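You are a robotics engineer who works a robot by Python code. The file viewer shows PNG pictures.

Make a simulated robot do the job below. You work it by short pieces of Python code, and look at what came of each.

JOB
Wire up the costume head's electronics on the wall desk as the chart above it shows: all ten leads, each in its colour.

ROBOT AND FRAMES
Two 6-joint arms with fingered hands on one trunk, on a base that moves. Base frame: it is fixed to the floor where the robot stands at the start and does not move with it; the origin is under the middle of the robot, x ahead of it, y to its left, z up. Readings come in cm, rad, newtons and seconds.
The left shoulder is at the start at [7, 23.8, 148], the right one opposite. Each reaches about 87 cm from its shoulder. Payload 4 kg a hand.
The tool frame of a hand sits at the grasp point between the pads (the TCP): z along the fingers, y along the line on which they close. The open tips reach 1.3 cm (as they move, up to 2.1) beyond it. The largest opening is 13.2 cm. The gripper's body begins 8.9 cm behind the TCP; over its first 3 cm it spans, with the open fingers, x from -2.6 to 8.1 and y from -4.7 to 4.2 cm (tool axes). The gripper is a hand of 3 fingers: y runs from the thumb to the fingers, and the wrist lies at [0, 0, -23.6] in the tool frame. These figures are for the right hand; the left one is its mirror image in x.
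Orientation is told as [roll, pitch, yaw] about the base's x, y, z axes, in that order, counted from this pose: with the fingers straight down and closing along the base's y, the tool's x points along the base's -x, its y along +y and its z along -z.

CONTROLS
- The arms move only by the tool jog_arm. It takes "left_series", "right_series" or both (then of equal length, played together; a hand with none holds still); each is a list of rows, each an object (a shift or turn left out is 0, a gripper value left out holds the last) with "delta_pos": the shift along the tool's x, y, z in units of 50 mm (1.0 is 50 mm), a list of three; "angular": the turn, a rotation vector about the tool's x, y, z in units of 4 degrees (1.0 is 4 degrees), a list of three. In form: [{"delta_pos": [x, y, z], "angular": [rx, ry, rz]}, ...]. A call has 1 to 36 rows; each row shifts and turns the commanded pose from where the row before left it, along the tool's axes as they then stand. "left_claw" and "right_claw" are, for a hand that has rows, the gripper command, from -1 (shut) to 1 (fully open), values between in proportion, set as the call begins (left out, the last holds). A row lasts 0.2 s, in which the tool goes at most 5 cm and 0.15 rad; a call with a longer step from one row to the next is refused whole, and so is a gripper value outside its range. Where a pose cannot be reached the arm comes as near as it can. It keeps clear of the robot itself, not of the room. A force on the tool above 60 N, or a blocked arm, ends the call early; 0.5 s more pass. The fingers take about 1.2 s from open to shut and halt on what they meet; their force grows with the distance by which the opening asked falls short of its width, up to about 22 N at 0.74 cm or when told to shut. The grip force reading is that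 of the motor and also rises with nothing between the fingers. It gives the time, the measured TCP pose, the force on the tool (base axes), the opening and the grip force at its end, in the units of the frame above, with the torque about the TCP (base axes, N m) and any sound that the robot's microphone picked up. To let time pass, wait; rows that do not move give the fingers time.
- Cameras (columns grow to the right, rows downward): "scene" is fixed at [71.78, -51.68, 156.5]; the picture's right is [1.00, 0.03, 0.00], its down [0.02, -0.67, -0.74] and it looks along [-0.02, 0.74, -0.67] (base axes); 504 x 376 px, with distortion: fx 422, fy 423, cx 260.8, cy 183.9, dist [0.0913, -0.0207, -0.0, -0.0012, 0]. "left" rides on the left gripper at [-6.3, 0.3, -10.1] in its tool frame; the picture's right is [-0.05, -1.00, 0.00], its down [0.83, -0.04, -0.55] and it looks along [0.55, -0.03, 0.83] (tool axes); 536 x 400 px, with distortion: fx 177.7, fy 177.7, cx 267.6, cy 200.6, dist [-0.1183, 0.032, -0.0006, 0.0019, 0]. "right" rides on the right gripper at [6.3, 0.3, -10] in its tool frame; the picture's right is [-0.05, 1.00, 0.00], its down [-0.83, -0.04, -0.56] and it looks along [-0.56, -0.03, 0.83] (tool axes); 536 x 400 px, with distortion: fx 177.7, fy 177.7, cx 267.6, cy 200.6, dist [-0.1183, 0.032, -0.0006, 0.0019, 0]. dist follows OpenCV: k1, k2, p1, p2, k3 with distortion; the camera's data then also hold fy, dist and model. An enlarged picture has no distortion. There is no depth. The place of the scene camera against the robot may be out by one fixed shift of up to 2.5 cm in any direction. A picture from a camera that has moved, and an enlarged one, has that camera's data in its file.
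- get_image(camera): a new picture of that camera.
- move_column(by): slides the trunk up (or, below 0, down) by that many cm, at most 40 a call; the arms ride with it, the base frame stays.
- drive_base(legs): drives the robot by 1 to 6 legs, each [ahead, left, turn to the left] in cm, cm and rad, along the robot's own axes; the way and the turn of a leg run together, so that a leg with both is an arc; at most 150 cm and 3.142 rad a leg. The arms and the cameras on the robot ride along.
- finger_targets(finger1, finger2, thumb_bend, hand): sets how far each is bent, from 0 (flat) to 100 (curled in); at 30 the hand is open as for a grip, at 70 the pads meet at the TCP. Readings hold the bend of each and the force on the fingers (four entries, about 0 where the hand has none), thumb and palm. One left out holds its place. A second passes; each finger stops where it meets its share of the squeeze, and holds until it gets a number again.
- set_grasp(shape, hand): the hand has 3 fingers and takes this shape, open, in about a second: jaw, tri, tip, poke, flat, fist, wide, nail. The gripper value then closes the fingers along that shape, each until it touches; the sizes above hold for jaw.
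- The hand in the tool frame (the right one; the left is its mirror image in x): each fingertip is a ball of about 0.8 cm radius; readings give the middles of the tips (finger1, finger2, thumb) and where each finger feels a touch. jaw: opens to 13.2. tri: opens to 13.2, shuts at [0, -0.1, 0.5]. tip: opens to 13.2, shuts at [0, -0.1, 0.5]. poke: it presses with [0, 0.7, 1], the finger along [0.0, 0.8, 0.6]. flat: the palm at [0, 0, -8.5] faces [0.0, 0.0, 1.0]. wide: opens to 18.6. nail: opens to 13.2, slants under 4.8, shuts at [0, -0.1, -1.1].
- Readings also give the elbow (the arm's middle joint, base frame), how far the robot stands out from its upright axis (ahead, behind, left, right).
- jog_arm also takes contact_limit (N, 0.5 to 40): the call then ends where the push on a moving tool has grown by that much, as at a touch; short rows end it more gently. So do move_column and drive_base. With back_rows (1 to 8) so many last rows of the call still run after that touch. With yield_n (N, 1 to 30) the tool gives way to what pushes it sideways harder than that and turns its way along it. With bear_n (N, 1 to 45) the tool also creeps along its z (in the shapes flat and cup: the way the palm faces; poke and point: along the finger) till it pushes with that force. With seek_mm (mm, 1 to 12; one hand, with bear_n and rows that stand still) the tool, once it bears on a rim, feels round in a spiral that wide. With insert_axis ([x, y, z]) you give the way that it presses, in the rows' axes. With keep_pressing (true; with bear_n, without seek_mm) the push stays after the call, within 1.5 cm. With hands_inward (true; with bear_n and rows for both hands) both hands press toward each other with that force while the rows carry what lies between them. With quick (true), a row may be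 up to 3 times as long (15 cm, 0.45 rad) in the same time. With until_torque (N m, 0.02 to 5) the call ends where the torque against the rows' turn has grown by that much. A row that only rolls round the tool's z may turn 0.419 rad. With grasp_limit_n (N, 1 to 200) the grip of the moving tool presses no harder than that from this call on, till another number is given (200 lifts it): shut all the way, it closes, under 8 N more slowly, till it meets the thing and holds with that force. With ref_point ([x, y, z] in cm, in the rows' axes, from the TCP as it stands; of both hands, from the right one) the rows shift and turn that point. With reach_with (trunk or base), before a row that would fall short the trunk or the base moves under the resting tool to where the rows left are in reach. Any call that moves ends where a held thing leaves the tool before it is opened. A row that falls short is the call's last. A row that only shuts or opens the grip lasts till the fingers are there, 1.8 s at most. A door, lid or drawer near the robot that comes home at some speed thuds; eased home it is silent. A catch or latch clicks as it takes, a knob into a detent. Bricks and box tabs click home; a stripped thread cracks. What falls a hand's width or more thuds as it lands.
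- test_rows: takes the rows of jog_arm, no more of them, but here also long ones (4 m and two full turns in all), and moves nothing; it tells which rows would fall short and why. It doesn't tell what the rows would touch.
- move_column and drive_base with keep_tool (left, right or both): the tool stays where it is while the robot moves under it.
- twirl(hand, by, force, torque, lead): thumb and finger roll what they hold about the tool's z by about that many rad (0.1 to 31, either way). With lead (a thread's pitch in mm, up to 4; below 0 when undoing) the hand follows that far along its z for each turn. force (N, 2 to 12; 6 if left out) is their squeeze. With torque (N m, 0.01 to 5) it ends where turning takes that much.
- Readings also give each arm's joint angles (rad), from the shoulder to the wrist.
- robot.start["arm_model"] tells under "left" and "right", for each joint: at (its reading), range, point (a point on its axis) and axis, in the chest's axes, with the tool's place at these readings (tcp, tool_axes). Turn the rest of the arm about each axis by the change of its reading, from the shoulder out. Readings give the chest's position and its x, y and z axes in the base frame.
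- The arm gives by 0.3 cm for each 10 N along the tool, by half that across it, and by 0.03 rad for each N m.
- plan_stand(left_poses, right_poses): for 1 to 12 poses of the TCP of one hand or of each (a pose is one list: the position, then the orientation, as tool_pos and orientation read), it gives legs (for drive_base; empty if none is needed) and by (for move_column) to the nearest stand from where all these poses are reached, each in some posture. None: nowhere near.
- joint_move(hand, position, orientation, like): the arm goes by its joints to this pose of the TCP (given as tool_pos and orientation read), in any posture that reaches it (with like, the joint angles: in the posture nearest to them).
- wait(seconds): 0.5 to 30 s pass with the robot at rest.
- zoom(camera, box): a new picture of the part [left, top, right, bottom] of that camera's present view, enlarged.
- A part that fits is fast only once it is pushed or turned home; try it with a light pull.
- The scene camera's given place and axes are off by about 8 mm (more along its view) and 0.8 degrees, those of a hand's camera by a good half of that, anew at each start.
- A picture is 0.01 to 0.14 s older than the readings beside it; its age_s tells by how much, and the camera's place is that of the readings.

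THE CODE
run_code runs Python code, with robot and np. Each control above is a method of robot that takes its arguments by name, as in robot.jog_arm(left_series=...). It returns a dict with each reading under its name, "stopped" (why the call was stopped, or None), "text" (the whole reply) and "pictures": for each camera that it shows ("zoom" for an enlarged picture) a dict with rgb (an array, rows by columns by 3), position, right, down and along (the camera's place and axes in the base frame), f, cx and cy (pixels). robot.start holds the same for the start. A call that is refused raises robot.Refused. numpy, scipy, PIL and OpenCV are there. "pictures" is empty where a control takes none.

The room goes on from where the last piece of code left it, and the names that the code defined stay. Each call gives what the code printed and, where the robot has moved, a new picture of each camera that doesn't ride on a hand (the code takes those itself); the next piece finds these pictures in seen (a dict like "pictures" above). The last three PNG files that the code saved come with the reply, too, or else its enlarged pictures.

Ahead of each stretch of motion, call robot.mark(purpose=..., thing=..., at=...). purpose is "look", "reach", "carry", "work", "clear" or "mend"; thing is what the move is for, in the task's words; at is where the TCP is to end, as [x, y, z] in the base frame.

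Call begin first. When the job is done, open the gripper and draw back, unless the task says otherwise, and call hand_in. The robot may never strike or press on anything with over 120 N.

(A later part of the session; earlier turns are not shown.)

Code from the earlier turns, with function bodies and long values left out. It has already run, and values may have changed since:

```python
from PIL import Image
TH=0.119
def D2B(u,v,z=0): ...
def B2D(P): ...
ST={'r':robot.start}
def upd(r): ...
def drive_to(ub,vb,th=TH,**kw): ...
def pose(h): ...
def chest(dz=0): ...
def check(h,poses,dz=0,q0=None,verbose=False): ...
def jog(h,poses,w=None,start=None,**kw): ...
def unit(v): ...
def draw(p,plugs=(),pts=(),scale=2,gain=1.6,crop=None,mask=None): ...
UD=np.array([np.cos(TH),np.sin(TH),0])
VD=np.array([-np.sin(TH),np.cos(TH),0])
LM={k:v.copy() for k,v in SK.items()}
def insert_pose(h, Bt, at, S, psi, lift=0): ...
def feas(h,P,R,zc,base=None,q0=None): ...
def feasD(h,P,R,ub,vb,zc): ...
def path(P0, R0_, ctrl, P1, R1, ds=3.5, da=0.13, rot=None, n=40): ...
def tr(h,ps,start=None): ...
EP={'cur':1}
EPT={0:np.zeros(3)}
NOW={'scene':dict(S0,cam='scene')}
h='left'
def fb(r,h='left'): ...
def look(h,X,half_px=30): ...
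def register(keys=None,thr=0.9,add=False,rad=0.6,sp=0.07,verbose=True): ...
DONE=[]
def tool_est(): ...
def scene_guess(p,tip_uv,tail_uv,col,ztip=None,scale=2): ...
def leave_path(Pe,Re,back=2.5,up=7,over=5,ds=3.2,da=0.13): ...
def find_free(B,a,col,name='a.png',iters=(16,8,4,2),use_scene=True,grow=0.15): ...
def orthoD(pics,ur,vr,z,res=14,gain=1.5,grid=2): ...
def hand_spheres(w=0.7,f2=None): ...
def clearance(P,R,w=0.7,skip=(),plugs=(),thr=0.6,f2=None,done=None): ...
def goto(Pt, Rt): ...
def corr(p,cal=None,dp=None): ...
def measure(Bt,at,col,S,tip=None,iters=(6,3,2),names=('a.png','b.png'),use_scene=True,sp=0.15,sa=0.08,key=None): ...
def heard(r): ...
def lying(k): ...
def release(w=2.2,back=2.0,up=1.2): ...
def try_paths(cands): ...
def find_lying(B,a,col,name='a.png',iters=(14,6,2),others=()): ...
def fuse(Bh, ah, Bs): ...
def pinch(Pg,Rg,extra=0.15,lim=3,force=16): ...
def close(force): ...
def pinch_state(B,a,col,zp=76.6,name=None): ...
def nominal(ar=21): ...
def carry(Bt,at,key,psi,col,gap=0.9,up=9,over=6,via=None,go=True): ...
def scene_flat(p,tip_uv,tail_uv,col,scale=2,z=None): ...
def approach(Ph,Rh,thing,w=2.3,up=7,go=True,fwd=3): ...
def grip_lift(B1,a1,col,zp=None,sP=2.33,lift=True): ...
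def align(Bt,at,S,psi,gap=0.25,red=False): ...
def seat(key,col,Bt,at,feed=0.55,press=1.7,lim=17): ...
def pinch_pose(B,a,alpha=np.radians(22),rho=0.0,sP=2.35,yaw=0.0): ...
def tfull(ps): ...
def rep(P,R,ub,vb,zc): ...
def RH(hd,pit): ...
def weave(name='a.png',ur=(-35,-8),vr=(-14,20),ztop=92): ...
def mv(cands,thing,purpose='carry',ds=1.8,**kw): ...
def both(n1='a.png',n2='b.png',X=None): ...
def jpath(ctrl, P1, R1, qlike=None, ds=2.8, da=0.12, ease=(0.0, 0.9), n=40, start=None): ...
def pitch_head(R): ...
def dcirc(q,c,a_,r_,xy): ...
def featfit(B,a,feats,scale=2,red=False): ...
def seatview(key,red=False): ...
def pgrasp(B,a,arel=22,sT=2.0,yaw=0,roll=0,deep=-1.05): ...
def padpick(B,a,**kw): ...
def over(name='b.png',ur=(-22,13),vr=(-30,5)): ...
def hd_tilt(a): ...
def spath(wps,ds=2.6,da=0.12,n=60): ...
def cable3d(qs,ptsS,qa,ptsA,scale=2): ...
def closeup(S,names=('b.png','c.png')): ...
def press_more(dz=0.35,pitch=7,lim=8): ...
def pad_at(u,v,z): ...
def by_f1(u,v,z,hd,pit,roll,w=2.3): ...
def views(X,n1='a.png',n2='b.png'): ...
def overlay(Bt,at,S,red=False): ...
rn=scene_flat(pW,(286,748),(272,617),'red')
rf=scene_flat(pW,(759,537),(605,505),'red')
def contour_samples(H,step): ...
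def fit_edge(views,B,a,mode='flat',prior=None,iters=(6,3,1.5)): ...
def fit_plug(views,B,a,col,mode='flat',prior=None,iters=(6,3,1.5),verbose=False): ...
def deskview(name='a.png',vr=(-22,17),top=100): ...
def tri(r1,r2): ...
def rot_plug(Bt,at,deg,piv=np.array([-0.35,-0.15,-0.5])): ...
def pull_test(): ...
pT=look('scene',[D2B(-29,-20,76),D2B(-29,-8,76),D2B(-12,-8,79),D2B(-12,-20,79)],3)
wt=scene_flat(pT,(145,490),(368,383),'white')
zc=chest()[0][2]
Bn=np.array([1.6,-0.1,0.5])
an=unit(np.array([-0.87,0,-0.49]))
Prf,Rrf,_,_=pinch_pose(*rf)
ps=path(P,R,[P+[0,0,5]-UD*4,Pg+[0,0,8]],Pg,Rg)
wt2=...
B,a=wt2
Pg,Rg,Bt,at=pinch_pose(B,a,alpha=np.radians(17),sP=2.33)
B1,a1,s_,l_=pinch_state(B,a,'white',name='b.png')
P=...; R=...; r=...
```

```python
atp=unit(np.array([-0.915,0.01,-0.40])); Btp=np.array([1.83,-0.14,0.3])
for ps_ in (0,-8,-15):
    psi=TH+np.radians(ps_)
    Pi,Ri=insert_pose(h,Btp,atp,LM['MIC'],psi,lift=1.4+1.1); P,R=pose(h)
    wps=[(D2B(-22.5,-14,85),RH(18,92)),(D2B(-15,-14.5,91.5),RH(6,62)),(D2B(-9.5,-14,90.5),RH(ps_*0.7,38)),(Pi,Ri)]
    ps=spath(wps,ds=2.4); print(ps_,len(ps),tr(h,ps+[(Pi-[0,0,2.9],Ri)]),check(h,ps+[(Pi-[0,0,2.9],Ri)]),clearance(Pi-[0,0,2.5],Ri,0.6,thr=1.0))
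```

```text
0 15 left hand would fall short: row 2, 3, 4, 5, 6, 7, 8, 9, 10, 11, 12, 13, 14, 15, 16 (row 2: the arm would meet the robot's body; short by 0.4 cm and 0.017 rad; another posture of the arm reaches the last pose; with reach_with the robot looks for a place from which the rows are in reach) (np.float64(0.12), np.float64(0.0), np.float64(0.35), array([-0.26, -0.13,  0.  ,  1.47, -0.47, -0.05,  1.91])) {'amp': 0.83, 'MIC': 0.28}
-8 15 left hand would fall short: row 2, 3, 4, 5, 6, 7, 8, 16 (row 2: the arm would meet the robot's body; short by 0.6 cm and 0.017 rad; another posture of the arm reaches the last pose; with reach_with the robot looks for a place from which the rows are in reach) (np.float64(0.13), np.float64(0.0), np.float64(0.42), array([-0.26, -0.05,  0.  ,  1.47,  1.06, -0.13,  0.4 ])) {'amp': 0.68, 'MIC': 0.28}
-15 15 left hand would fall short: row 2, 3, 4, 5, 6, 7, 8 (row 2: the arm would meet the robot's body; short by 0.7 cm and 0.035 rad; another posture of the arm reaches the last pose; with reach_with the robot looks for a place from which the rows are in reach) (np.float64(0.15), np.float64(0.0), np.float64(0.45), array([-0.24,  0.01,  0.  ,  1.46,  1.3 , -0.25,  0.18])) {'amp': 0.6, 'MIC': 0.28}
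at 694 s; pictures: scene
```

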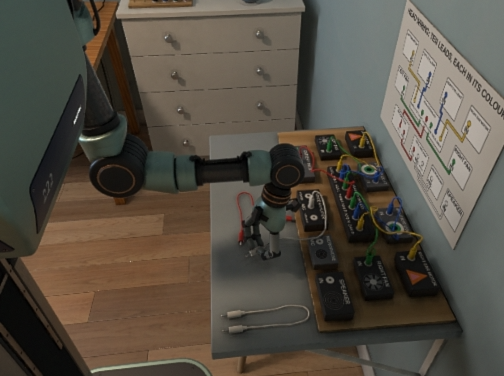

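```python
robot.mark(purpose='carry',thing='white microphone lead, plug to microphone',at=(Pi-[0,0,2.5]).tolist())
r=drive_to(-61.2,-39,keep_tool='left'); fb(r)
x,y,hd=ST['r']['robot x, y, heading']; print(B2D(np.array([x,y,0]))[:2],hd-TH,chest()[0])
EPT[EP['cur']]=np.zeros(3); EP['cur']+=1
register(add=True,rad=0.9,sp=0.5)
for ps_ in (0,-8,8):
    psi=TH+np.radians(ps_)
    Pi,Ri=insert_pose(h,Btp,atp,LM['MIC'],psi,lift=1.4+1.1); P,R=pose(h)
    wps=[(D2B(-22.5,-14,85),RH(18,92)),(D2B(-15.5,-14.5,92),RH(8,62)),(D2B(-10.5,-14,93),RH(ps_*0.7,38)),(Pi+[0,0,6.5],Ri)]
    ps=spath(wps,ds=2.4); print(ps_,len(ps),tr(h,ps),check(h,ps),feas(h,Pi-[0,0,2.9],Ri,chest()[0][2]-6.5,q0=check(h,ps)[3]))
```

```text
t 696.4 stop None P [67.89, 9.41, 78.56] F [0.2, 0.7, -0.8] w 0.53 gf 10.0 bend [74.0, 73.0, 88.0] ff [4.1, 4.6, 0.0, 0.0, 8.2, 0.0] tips [[-1.24, 0.97, -1.11], [1.25, 1.12, -0.98], [-0.05, -1.22, -1.25]] touch [[-0.88, 0.4, -0.62], [0.73, 0.57, -0.33], [0.28, -0.65, -0.58]]
[-61.23 -38.7 ] -0.00811498693424853 [ 34.37 -20.26 135.56]
reg {} dp [0. 0. 0.]
0 14 every row is in reach (np.float64(0.0), np.float64(0.145), np.float64(0.24), array([-0.34,  0.1 ,  0.  ,  1.85,  0.01, -0.34,  1.66])) (array([-0.33,  0.09,  0.  ,  1.74,  0.01, -0.26,  1.64]), np.float64(2.5061147747316546e-11), np.float64(0.4930960299259293))
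-8 14 every row is in reach (np.float64(0.0), np.float64(0.145), np.float64(0.24), array([-0.34,  0.21,  0.  ,  1.83,  0.43, -0.33,  1.31])) (array([-0.32,  0.19,  0.  ,  1.72,  0.57, -0.26,  1.15]), np.float64(1.7841799642889213e-14), np.float64(0.5899633976384412))
8 14 every row is in reach (np.float64(0.0), np.float64(0.145), np.float64(0.22), array([-0.34, -0.01,  0.  ,  1.85, -0.37, -0.38,  1.96])) (array([-0.32, -0.01,  0.  ,  1.74, -0.47, -0.3 ,  2.07]), np.float64(2.6912006588850635e-14), np.float64(0.39365206691035043))
at 696 s; pictures: scene
```

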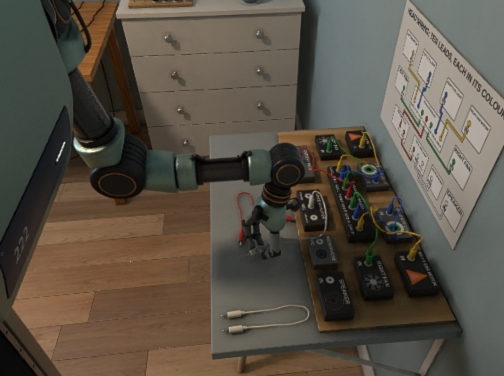

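```python
ps_=-8; psi=TH+np.radians(ps_)
Pi,Ri=insert_pose(h,Btp,atp,LM['MIC'],psi,lift=1.4+1.0); P,R=pose(h)
wps=[(D2B(-22.5,-14,85),RH(18,92)),(D2B(-15.5,-14.5,92),RH(8,62)),(D2B(-10.5,-14,93),RH(ps_*0.7,38)),(Pi+[0,0,6.5],Ri)]
ps=spath(wps,ds=2.4); r=jog(h,ps); fb(r)
r=upd(robot.move_column(by=-6.3)); fb(r)
register(add=True,rad=0.8,sp=0.3)
Bt,at=measure(Btp,atp,'white',LM['MIC'],iters=(10,6,3,2),sp=0.25,sa=0.12)
closeup(LM['MIC']); over('c.png',ur=(-20,3),vr=(-24,8))
```

```text
t 699.5 stop None P [82.64, 11.96, 89.89] F [0.1, -0.1, 0.4] w 0.52 gf 9.6 bend [74.0, 73.0, 88.0] ff [3.9, 4.5, 0.0, 0.0, 8.1, 0.0] tips [[-1.17, 0.94, -1.12], [1.2, 1.01, -1.03], [-0.05, -1.22, -1.25]] touch [[-0.79, 0.43, -0.62], [0.77, 0.5, -0.34], [0.11, -0.71, -0.72]]
t 700.9 stop None P [82.64, 12.13, 83.71] F [0.3, -0.2, -0.3] w 0.52 gf 9.4 bend [74.0, 73.0, 88.0] ff [3.9, 4.5, 0.0, 0.1, 8.0, 0.0] tips [[-1.17, 0.94, -1.12], [1.2, 1.01, -1.03], [-0.05, -1.22, -1.25]] touch [[-0.85, 0.4, -0.59], [0.71, 0.57, -0.23], [0.05, -0.69, -0.73]]
reg {} dp [0. 0. 0.]
pin tip - socket (u,v,z) [-0.25 -0.03  1.47] axis [0.05 0.01 1.  ] e 0.11 tool [ 1.73 -0.2   0.14] [-0.93  0.02 -0.36]
at 701 s; pictures: scene, a.png, b.png, c.png
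```

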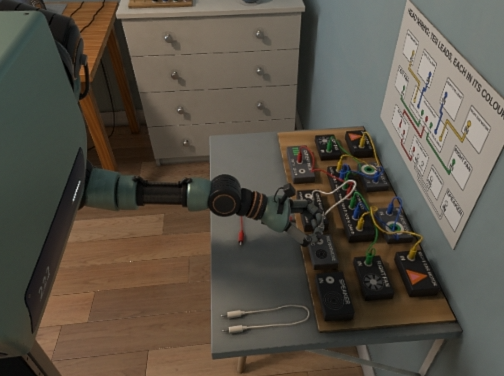

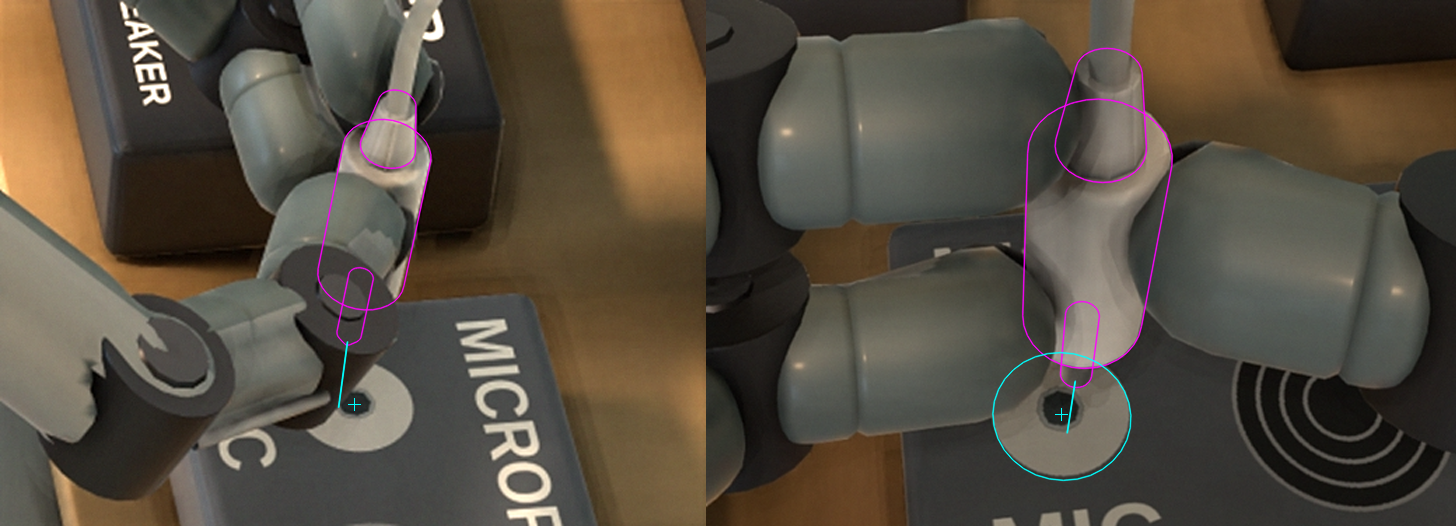

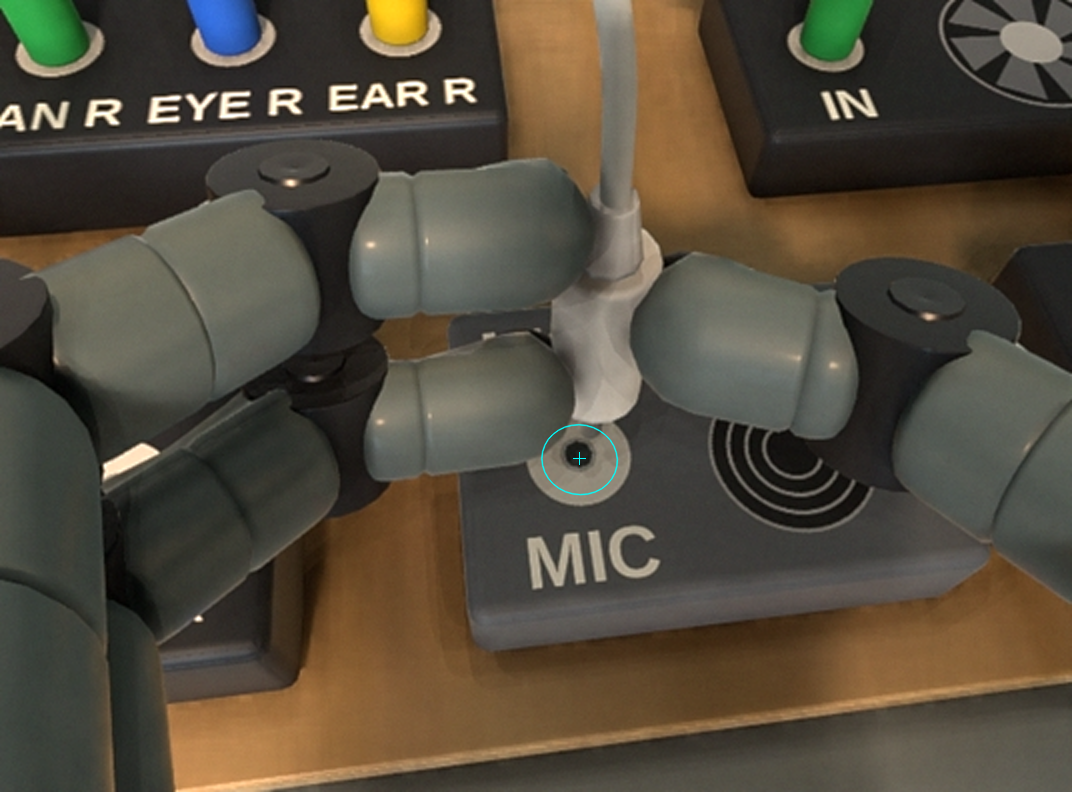

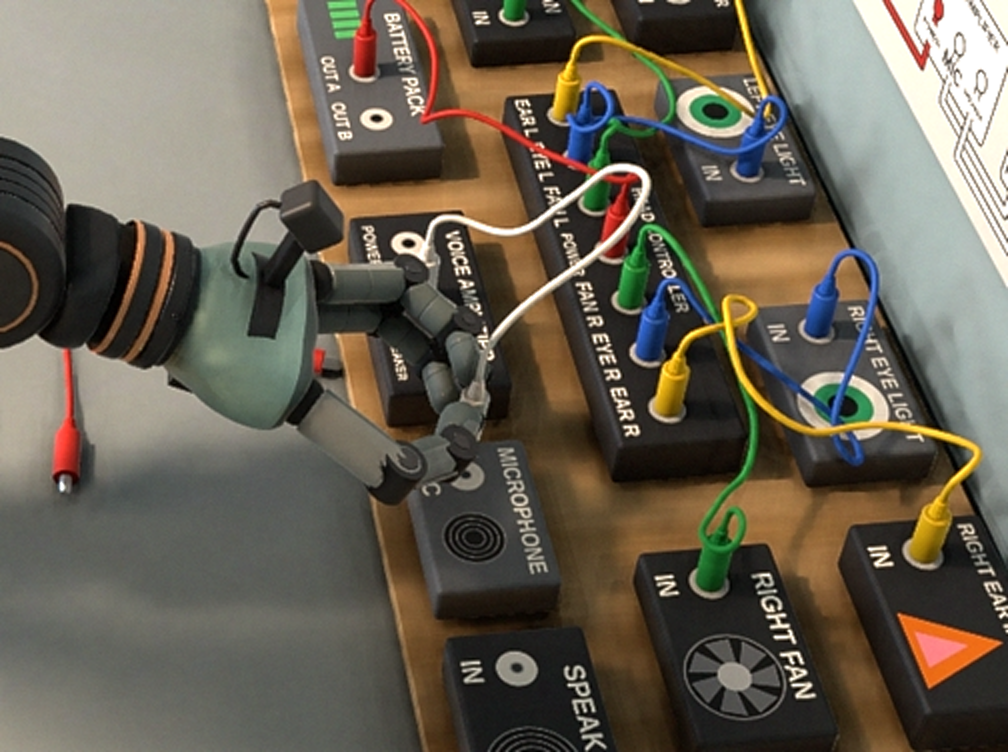

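```python
NOW['dp']=-(UD*0.06+VD*0.02)
r=align(Bt,at,LM['MIC'],psi,gap=0.3); fb(r)
register(add=False,sp=0.15); NOW['dp']=-(UD*0.06+VD*0.02)
Bt,at=measure(Bt,at,'white',LM['MIC'],iters=(6,3,2),sp=0.2,sa=0.08)
```

```text
t 702.1 stop None P [82.95, 12.01, 82.47] F [-0.5, 0.7, -0.6] w 0.52 gf 9.4 bend [74.0, 73.0, 88.0] ff [3.9, 4.4, 0.0, 0.1, 8.1, 0.1] tips [[-1.17, 0.94, -1.12], [1.2, 1.01, -1.03], [-0.05, -1.22, -1.25]] touch [[-0.77, 0.35, -0.6], [0.71, 0.49, -0.26], [0.05, -0.67, -0.69]]
reg {'SPK': [0.17, 0.01]} dp [-0.13 -0.04 -0.04]
pin tip - socket (u,v,z) [ 0.06 -0.08  0.31] axis [ 0.   -0.01  1.  ] e 0.15 tool [ 1.69 -0.18  0.07] [-0.93  0.02 -0.35]
at 702 s; pictures: scene, a.png
```

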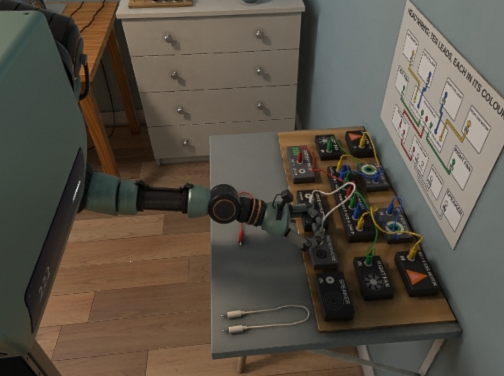

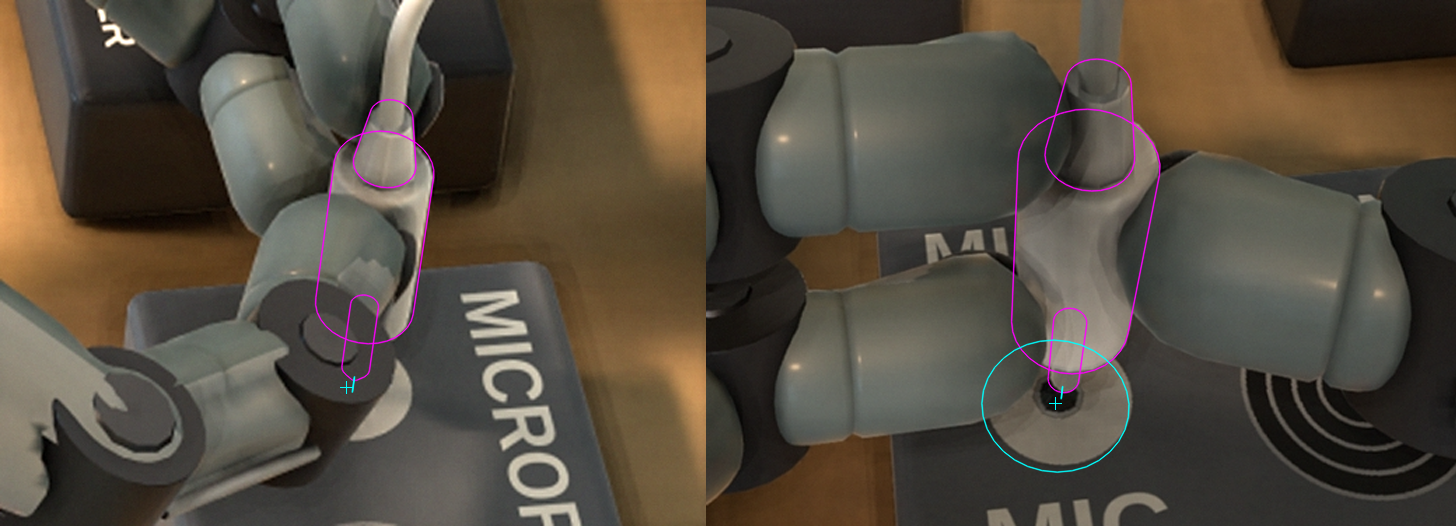

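```python
NOW['d']=np.array([0.01,-0.03,0.31]); print(clearance(pose(h)[0]-[0,0,1.7],pose(h)[1],0.5))
ok=seat('MIC','white',Bt,at,press=1.85); print(ok)
if ok: F=pull_test()
seatview('MIC',False)
```

```text
{'amp': 0.55, 'MIC': 0.03}
feed: depth 0.39 [-0.7, 0.3, 4.2] False []
t 706.6 stop None P [82.86, 12.06, 80.73] F [-1.7, -1.4, 18.9] w 0.46 gf 22.2 bend [74.0, 74.0, 88.0] ff [10.9, 12.6, 0.0, 0.0, 23.9, 0.0] tips [[-1.17, 0.94, -1.12], [1.19, 1.03, -1.18], [-0.05, -1.22, -1.25]] touch [[-0.72, 0.32, -0.58], [0.66, 0.48, -0.29], [0.3, -0.63, -0.5]]
  >> ['heard: snap']
depth 1.43
True
pull F -3.8 moved 0.14 []
at 709 s; pictures: scene, a.png
```

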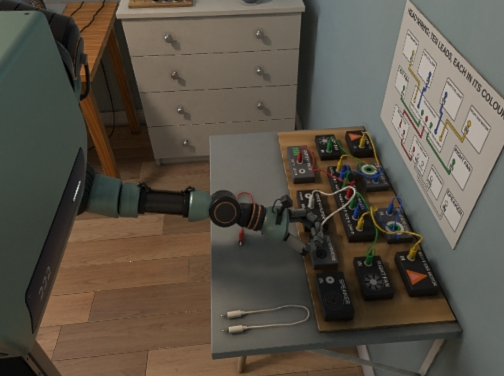

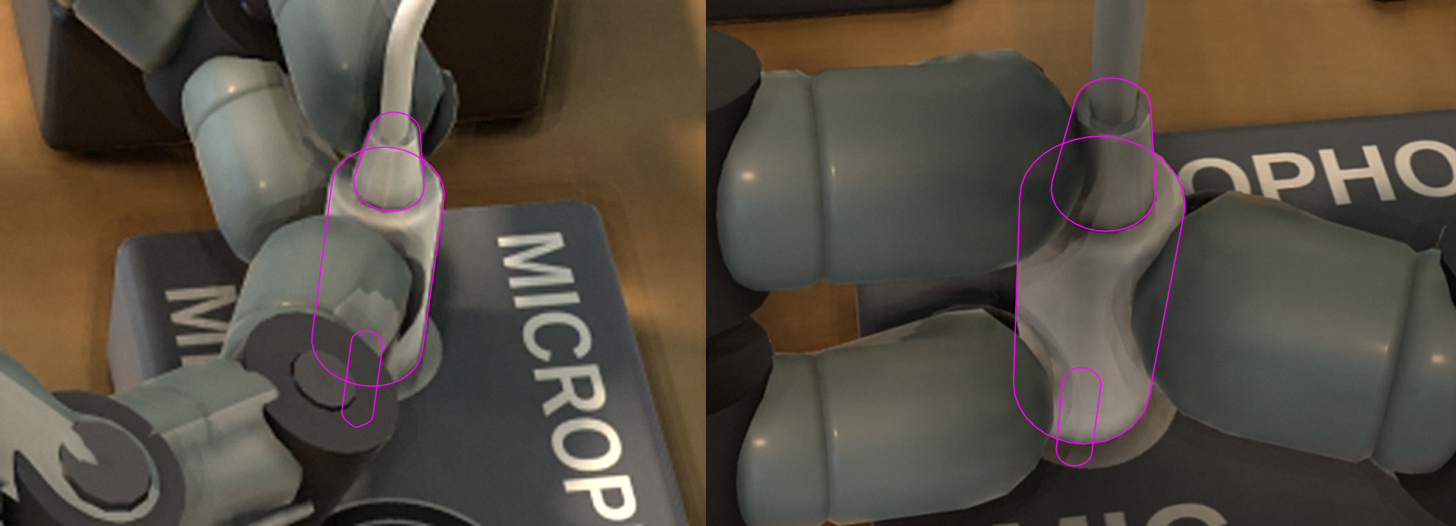

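```python
DONE.append('MIC'); P,R=pose(h); print(clearance(P,R,2.3,skip=('MIC',),thr=1))
r=release(w=2.3,back=2.2,up=1.8)
seatview('MIC',False)
pW=look('scene',[D2B(-31,-11,76),D2B(-31,10,76),D2B(-12,10,78),D2B(-12,-11,78)],3)
Image.fromarray(draw(corr(pW),[(*rn,True),(*rf,True)],gain=2.0,scale=2)).save('b.png')
```

```text
{'amp': 0.01, 'MIC': 0.15}
release None [0.4, 0.2, 0.0] [0.0, 0.1, 0.1, 0.1, 0.0, 0.0] []
at 713 s; pictures: scene, a.png, b.png
```

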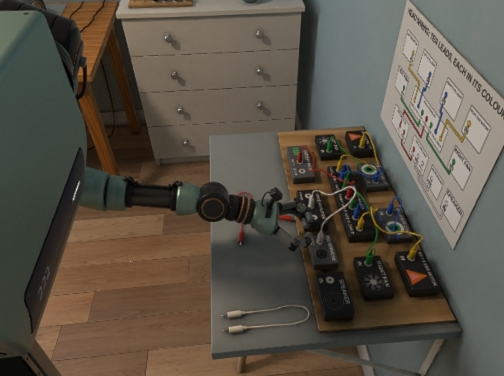

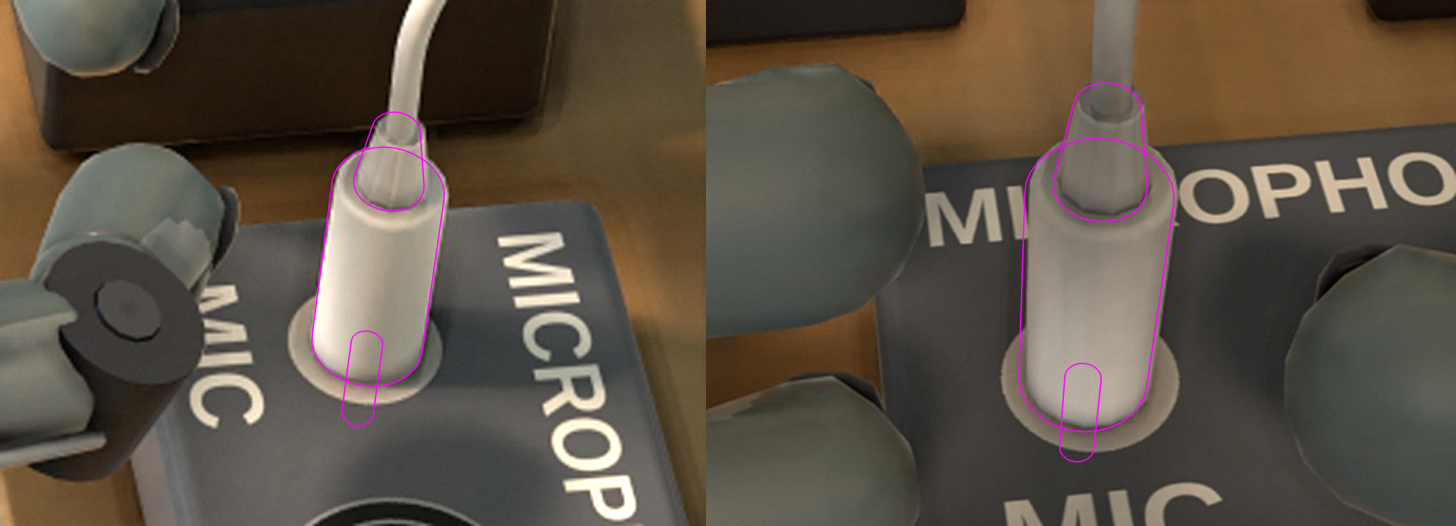

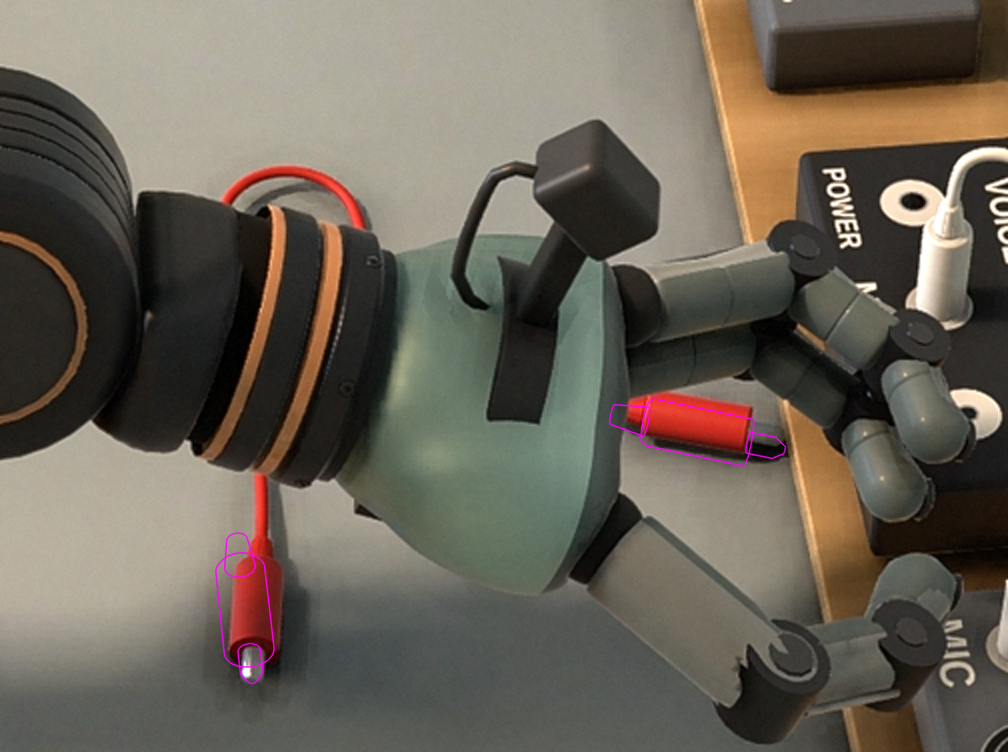

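```python
rf=scene_flat(pW,(786,447),(612,405),'red'); rn=scene_flat(pW,(248,682),(262,537),'red')
B,a=rf; Pg,Rg,_,_=pinch_pose(B,a,alpha=np.radians(17),sP=2.33); print(pitch_head(Rg),clearance(Pg,Rg,2.3,thr=1.5),chest()[0])
hdg=hd_tilt(a)[0]-360; print(np.round(RH(hdg,107)-Rg,2).max())
Ph=Pg+[0,0,3.0]
wps=[(D2B(-15,-12,85),RH(-12,42)),(D2B(-17.5,-9.5,86),RH(-45,72)),(D2B(-18.5,-7,85.5),RH(-110,90)),(D2B(-18,-4,83),RH(-170,103)),(Ph,Rg)]
ps=spath(wps,ds=2.4,da=0.14); print(len(ps),tr(h,ps),check(h,ps),[(i,clearance(p,r_,2.3,thr=1.5)) for i,(p,r_) in enumerate(ps) if clearance(p,r_,2.3,thr=1.5)])
Pn,Rn,_,_=pinch_pose(*rn,alpha=np.radians(17)); print(feas(h,Pn,Rn,chest()[0][2]),feas(h,Pn,Rn,135))
check(h,ps,verbose=True)
```

```text
scene [-15.01  -3.07  76.6 ] heading 161.0 len 4.68 (4.57) e 0.25
scene [-28.16  -9.12  76.6 ] heading 83.6 len 4.67 (4.57) e 0.24
(73, 161) {'board': 1.22, 'desk': 0.3} [ 34.28 -20.15 129.29]
-0.0
28 every row is in reach (np.float64(0.0), np.float64(0.054), np.float64(0.25), array([-0.12,  0.58,  0.  ,  1.8 ,  0.64, -1.35, -1.78])) []
(array([-0.22,  0.59,  0.  ,  1.74,  0.92, -1.53,  3.  ]), np.float64(2.596184510673454), np.float64(4.440892098500626e-16)) (array([-0.22,  0.48,  0.  ,  1.63,  0.78, -1.44,  3.  ]), np.float64(0.42247658403365557), np.float64(5.038053974004697e-09))
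[79.28 12.04 83.65] [-0.43  0.27  0.    1.94  0.37 -0.43  1.41] 0.0 0.57
[78.02 12.08 84.47] [-0.42  0.33  0.    2.04  0.35 -0.66  1.51] 0.0 0.47
[76.97 12.37 85.08] [-0.4   0.41  0.    2.1   0.4  -0.85  1.53] 0.0 0.41
[76.43 12.64 85.36] [-0.35  0.49  0.    2.11  0.51 -0.98  1.46] 0.0 0.41
[75.9  12.98 85.59] [-0.3   0.54  0.    2.1   0.6  -1.11  1.37] 0.0 0.41
[75.39 13.38 85.78] [-0.23  0.57  0.    2.08  0.68 -1.25  1.28] 0.0 0.43
[74.91 13.84 85.92] [-0.16  0.57  0.    2.05  0.72 -1.4   1.18] 0.0 0.47
[74.46 14.34 85.99] [-0.08  0.54  0.    2.    0.73 -1.55  1.06] 0.0 0.45
[74.18 14.69 86.  ] [-0.04  0.52  0.    1.97  0.72 -1.64  0.93] 0.0 0.37
[73.98 14.96 85.99] [-0.01  0.51  0.    1.95  0.71 -1.69  0.78] 0.0 0.31
[73.8  15.23 85.97] [ 0.01  0.49  0.    1.94  0.68 -1.75  0.64] 0.0 0.26
[73.63 15.51 85.92] [ 0.03  0.47  0.    1.92  0.64 -1.8   0.49] 0.0 0.21
[73.47 15.79 85.86] [ 0.05  0.44  0.    1.91  0.6  -1.84  0.34] 0.0 0.16
[73.33 16.08 85.79] [ 0.07  0.42  0.    1.9   0.55 -1.89  0.19] 0.0 0.12
[73.2  16.37 85.69] [ 0.08  0.39  0.    1.89  0.49 -1.92  0.03] 0.0 0.09
[73.1  16.66 85.58] [ 0.09  0.37  0.    1.89  0.42 -1.95 -0.12] 0.0 0.06
[73.   17.   85.43] [ 0.09  0.35  0.    1.89  0.37 -1.95 -0.28] 0.0 0.05
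[72.91 17.45 85.19] [ 0.07  0.36  0.    1.91  0.36 -1.92 -0.41] 0.0 0.09
[72.86 17.89 84.92] [ 0.04  0.37  0.    1.92  0.35 -1.88 -0.54] 0.0 0.12
[72.85 18.31 84.61] [ 0.02  0.39  0.    1.94  0.35 -1.84 -0.67] 0.0 0.17
[72.89 18.72 84.28] [-0.01  0.41  0.    1.95  0.36 -1.79 -0.8 ] 0.0 0.21
[72.94 19.1  83.92] [-0.04  0.43  0.    1.95  0.37 -1.74 -0.93] 0.0 0.27
[73.03 19.46 83.54] [-0.06  0.45  0.    1.96  0.39 -1.69 -1.05] 0.0 0.32
[73.13 19.78 83.14] [-0.09  0.47  0.    1.96  0.41 -1.63 -1.18] 0.0 0.38
[73.35 20.28 82.4 ] [-0.11  0.51  0.    1.94  0.46 -1.55 -1.31] 0.0 0.45
[73.66 20.75 81.45] [-0.12  0.54  0.    1.9   0.52 -1.48 -1.45] 0.0 0.53
[74.   21.14 80.48] [-0.12  0.56  0.    1.85  0.58 -1.41 -1.61] 0.0 0.6
[74.36 21.48 79.48] [-0.12  0.58  0.    1.8   0.64 -1.35 -1.78] 0.0 0.66
at 713 s; pictures: scene
```

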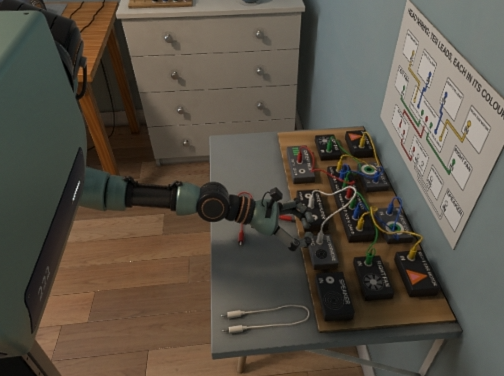

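```python
robot.mark(purpose='reach',thing='red amplifier lead, plug by the board edge',at=Pg.tolist())
r=jog(h,ps); fb(r)
register(add=False,sp=0.2)
(rf2,)=find_lying(*rf,'red')
```

```text
t 719.2 stop None P [74.44, 21.54, 79.45] F [-0.1, -0.3, 0.4] w 2.23 gf 0.0 bend [69.0, 69.0, 52.0] ff [0.0, 0.0, 0.1, 0.0, 0.0, 0.0] tips [[-1.13, 1.84, -1.13], [1.22, 1.87, -1.13], [-0.06, -2.02, -1.15]] touch None
reg {'OUTB': [-0.31, -0.09], 'AMPS': [-0.38, 0.21]} dp [ 0.1  -0.14  0.13]
red [-14.85  -3.19  76.6 ] moved [ 0.16 -0.13] heading 162.6 e 0.14
at 719 s; pictures: scene, a.png
```

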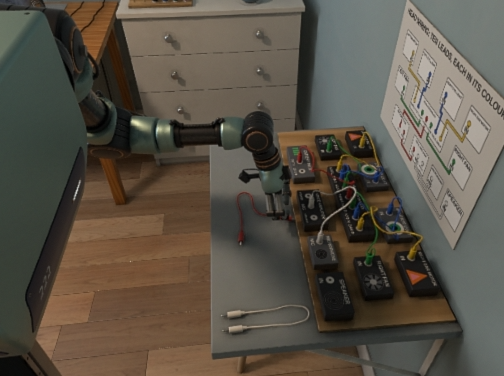

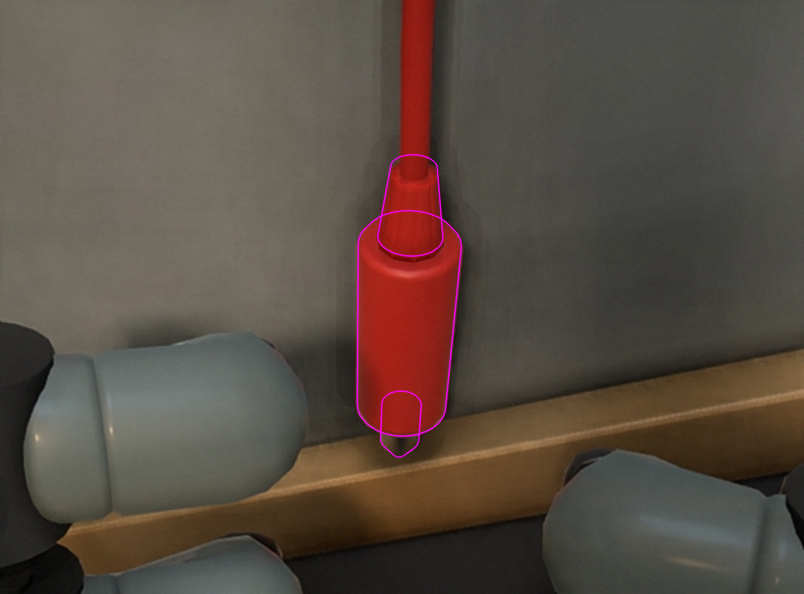

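```python
B,a=rf2
Pg,Rg,Bt,at=pinch_pose(B,a,alpha=np.radians(17),sP=2.33)
r=pinch(Pg,Rg,extra=0.7,lim=2.5)
B1,a1,s_,l_=pinch_state(B,a,'red',name='b.png')
if abs(l_)<0.3 and abs(s_-2.3)<0.35 and (r['stopped'] or r['left_finger forces'][0]>0.8):
    r=grip_lift(B1,a1,'red',sP=2.3)
    P,R=tool_est(); Bt=np.array([1.75,-0.2,0.2]); at=unit(np.array([-0.92,0,-0.38]))
    B2,a2=find_free(P+R@Bt,R@at,'red',iters=(10,6,3,2))
    P,R=tool_est(); Bt,at=R.T@(B2-P),R.T@a2; print('tool',Bt,at)
```

```text
t 723.0 stop stopped in row 16 (left hand): the force on the tool changed by as much as was asked; the commanded pose now lies on the row's line, as far along as the tool got P [74.46, 21.39, 76.14] F [0.3, -0.5, 1.7] w 2.33 gf 0.1 bend [69.0, 69.0, 52.0] ff [1.5, 0.0, 0.1, 0.0, 0.0, 0.1] tips [[-1.13, 1.84, -1.13], [1.22, 1.87, -1.13], [-0.06, -2.02, -1.15]] touch [[-1.58, 1.47, -0.4], None, None]
  >> ["stopped in row 16 (left hand): the force on the tool changed by as much as was asked; the commanded pose now lies on the row's line, as far along as the tool got"]
pose err [ 0.06 -0.08 -0.28]
red [-14.87  -3.04  76.6 ] moved [-0.02  0.16] heading 162.4 e 0.18
pinch at s 2.36 lat 0.04 dz -0.33
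red [-14.87  -3.04  76.6 ] moved [-0.  0.] heading 162.4 e 0.18
pinch at s 2.36 lat 0.04 dz -0.33
t 725.0 stop None P [74.36, 21.59, 76.15] F [-0.4, -0.2, 1.52] w 0.48 gf 9.3 bend [74.0, 73.0, 58.0] ff [4.1, 5.7, 0.1, 0.1, 9.3, 0.0] tips [[-1.19, 1.04, -1.07], [1.22, 1.02, -1.0], [-0.05, -1.28, -1.24]] touch [[-0.91, 0.41, -0.49], [0.71, 0.49, -0.24], [0.26, -0.7, -0.48]]
t 726.1 stop None P [74.34, 21.49, 78.77] F [0.0, 0.3, -0.6] w 0.44 gf 10.3 bend [74.0, 73.0, 58.0] ff [3.4, 5.6, 0.0, 0.0, 8.7, 0.1] tips [[-1.19, 1.04, -1.07], [1.22, 1.02, -1.0], [-0.05, -1.28, -1.24]] touch [[-0.8, 0.33, -0.53], [0.76, 0.51, -0.25], [0.39, -0.71, -0.51]]
plug [-14.98  -2.99  79.16] heading 164.2 tilt 2.7 tip z 79.12 e 0.13
tool [ 1.81 -0.22  0.19] [-0.94  0.03 -0.33]
at 726 s; pictures: scene, b.png, a.png
```

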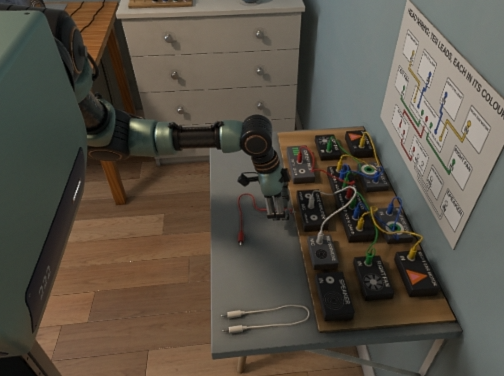

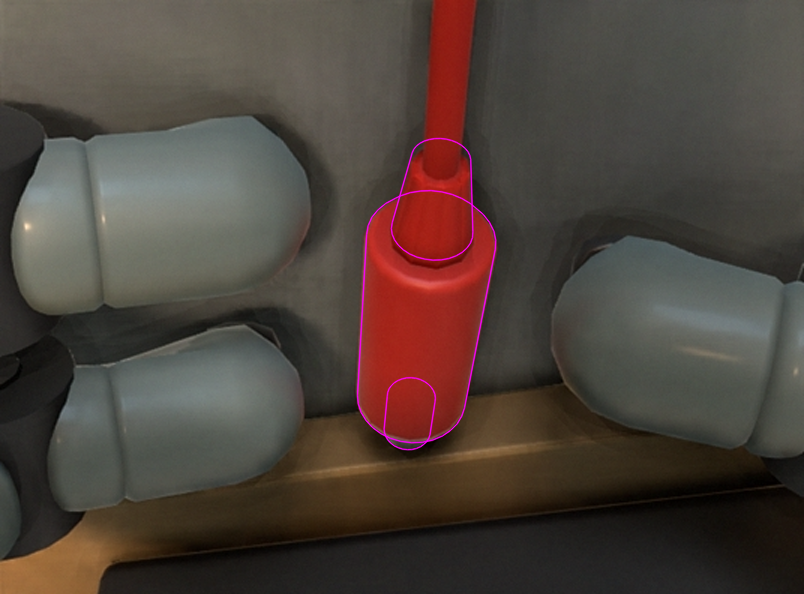

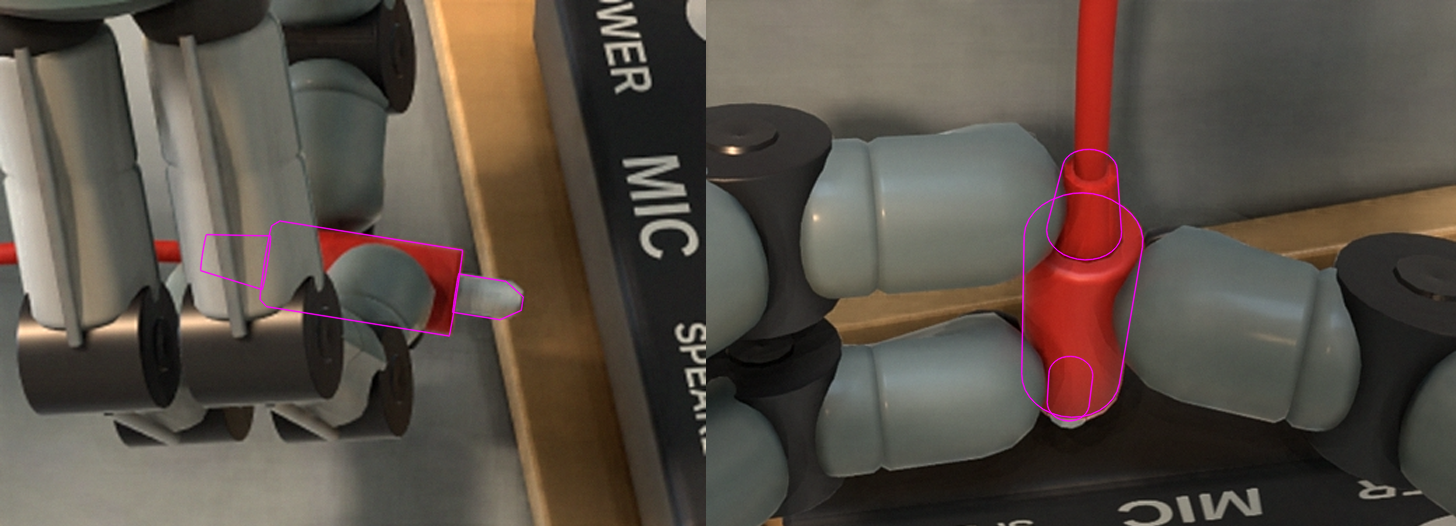

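```python
Btp=np.array([1.78,-0.21,0.18]); atp=unit(np.array([-0.935,0.03,-0.35])); zc=chest()[0][2]
for ps_ in (-20,-25,-30,-35,-40):
    Pi,Ri=insert_pose(h,Btp,atp,LM['AMPP'],TH+np.radians(ps_)); s=feas(h,Pi,Ri,zc,q0=[-0.3,0.7,0,1.5,1.8,-0.5,0.2])
    print(ps_,clearance(Pi,Ri,0.45,thr=1.2),clearance(Pi,Ri,2.3,thr=1.2),s[0].round(2),round(s[1],2))
ps_=-32; psi=TH+np.radians(ps_)
Pi,Ri=insert_pose(h,Btp,atp,LM['AMPP'],psi,lift=0.95+1.1)
wps=[(D2B(-18,-2,85),RH(-180,102)),(D2B(-19,0,91),RH(-120,88)),(D2B(-17,2,93.5),RH(-65,62)),(D2B(-12.5,2.5,90.5),RH(-40,34)),(Pi,Ri)]
ps=spath(wps,ds=2.4,da=0.14); print(len(ps),tr(h,ps),check(h,ps),[(i,clearance(p,r_,0.5,thr=1.0)) for i,(p,r_) in enumerate(ps) if clearance(p,r_,0.5,thr=1.0)])
```

```text
-20 {'amp': 0.18, 'pAMPM': 0.88} {'amp': 0.21, 'pAMPM': 0.85} [-0.26  0.65  0.    1.39  2.28 -0.43 -0.22] 0.0
-25 {'amp': 0.18, 'pAMPM': 1.16} {'amp': 0.21, 'pAMPM': 1.11} [-0.22  0.67  0.    1.32  2.27 -0.56 -0.24] 0.0
-30 {'amp': 0.18} {'amp': 0.21} [-0.17  0.68  0.    1.25  2.25 -0.68 -0.26] 0.0
-35 {'amp': 0.18} {'amp': 0.21} [-0.11  0.68  0.    1.16  2.22 -0.82 -0.27] 0.0
-40 {'amp': 0.18} {'amp': 0.21} [-0.04  0.68  0.    1.07  2.17 -0.95 -0.3 ] 0.0
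26 every row is in reach (np.float64(0.0), np.float64(0.082), np.float64(0.22), array([-0.19,  0.73,  0.  ,  1.3 ,  2.25, -0.69, -0.21])) []
at 726 s; pictures: scene
```

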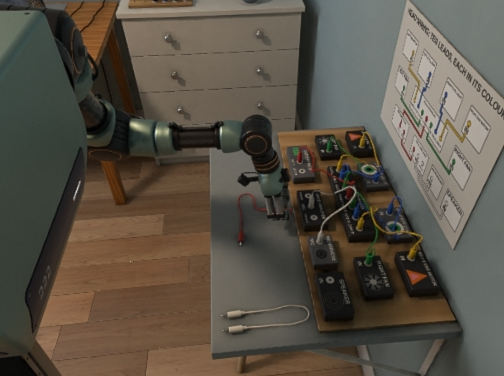

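```python
ps_=-24; psi=TH+np.radians(ps_)
Pi,Ri=insert_pose(h,Btp,atp,LM['AMPP'],psi,lift=0.95+1.2)
wps=[(D2B(-18,-2,85),RH(-180,102)),(D2B(-19,0,91),RH(-120,88)),(D2B(-17,2,93.5),RH(-62,62)),(D2B(-12.5,2.5,90.5),RH(-34,34)),(Pi,Ri)]
ps=spath(wps,ds=2.4,da=0.14); t=tr(h,ps); print(len(ps),t,check(h,ps))
if 'short' not in t:
    robot.mark(purpose='carry',thing='red amplifier lead, plug to amplifier POWER',at=(Pi-[0,0,2.15]).tolist())
    r=jog(h,ps); fb(r)
    register(add=True,rad=0.7,sp=0.2)
    Bt,at=measure(Btp,atp,'red',LM['AMPP'],iters=(10,6,3,2),sp=0.25,sa=0.12)
    closeup(LM['AMPP']); over('c.png',ur=(-30,3),vr=(-14,16))
```

```text
27 left hand would fall short: row 21 (row 21: the arm can't take that pose from this posture; short by 0.3 cm and 0.07 rad; another posture of the arm reaches the last pose; with reach_with the robot looks for a place from which the rows are in reach) (np.float64(0.12), np.float64(0.086), np.float64(0.31), array([-0.27,  0.72,  0.  ,  1.42,  2.27, -0.48, -0.17]))
at 726 s; pictures: scene
```

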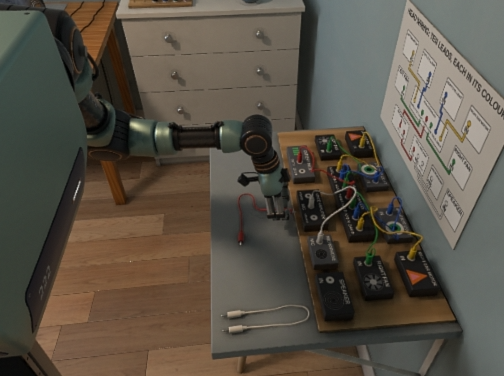

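```python
cands=[]
for w3,w4 in (((D2B(-16,1,92.5),RH(-68,62)),(D2B(-12,2,89.5),RH(-40,34))),((D2B(-15,0.5,92),RH(-70,60)),(D2B(-11.5,1.8,88.5),RH(-42,32)))):
    wps=[(D2B(-18,-2,85),RH(-180,102)),(D2B(-18.5,-0.5,90.5),RH(-120,88)),w3,w4,(Pi,Ri)]
    cands.append(spath(wps,ds=2.4,da=0.14)); print(check(h,cands[-1]))
ps=try_paths(cands)
if ps:
    robot.mark(purpose='carry',thing='red amplifier lead, plug to amplifier POWER',at=(Pi-[0,0,2.15]).tolist())
    r=jog(h,ps); fb(r)
    register(add=True,rad=0.7,sp=0.2)
    Bt,at=measure(Btp,atp,'red',LM['AMPP'],iters=(10,6,3,2),sp=0.25,sa=0.12)
    closeup(LM['AMPP']); over('c.png',ur=(-30,3),vr=(-14,16))
```

```text
(np.float64(0.0), np.float64(0.077), np.float64(0.22), array([-0.27,  0.72,  0.  ,  1.42,  2.27, -0.48, -0.17]))
(np.float64(0.0), np.float64(0.071), np.float64(0.18), array([-0.27,  0.72,  0.  ,  1.42,  2.27, -0.48, -0.17]))
t 731.7 stop None P [80.96, 26.51, 83.55] F [-0.2, -0.3, -0.1] w 0.45 gf 9.6 bend [74.0, 73.0, 58.0] ff [4.2, 5.2, 0.0, 0.0, 9.3, 0.0] tips [[-1.22, 0.92, -1.12], [1.22, 1.02, -1.0], [-0.05, -1.28, -1.24]] touch [[-0.69, 0.36, -0.47], [0.65, 0.55, -0.32], [0.16, -0.65, -0.55]]
reg {'SPK': [0.04, 0.02]} dp [-0.04 -0.01  0.  ]
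pin tip - socket (u,v,z) [-0.17 -0.01  1.2 ] axis [ 0.15 -0.06  0.99] e 0.42 tool [ 1.84 -0.23  0.16] [-0.98  0.03 -0.2 ]
at 732 s; pictures: scene, a.png, b.png, c.png
```

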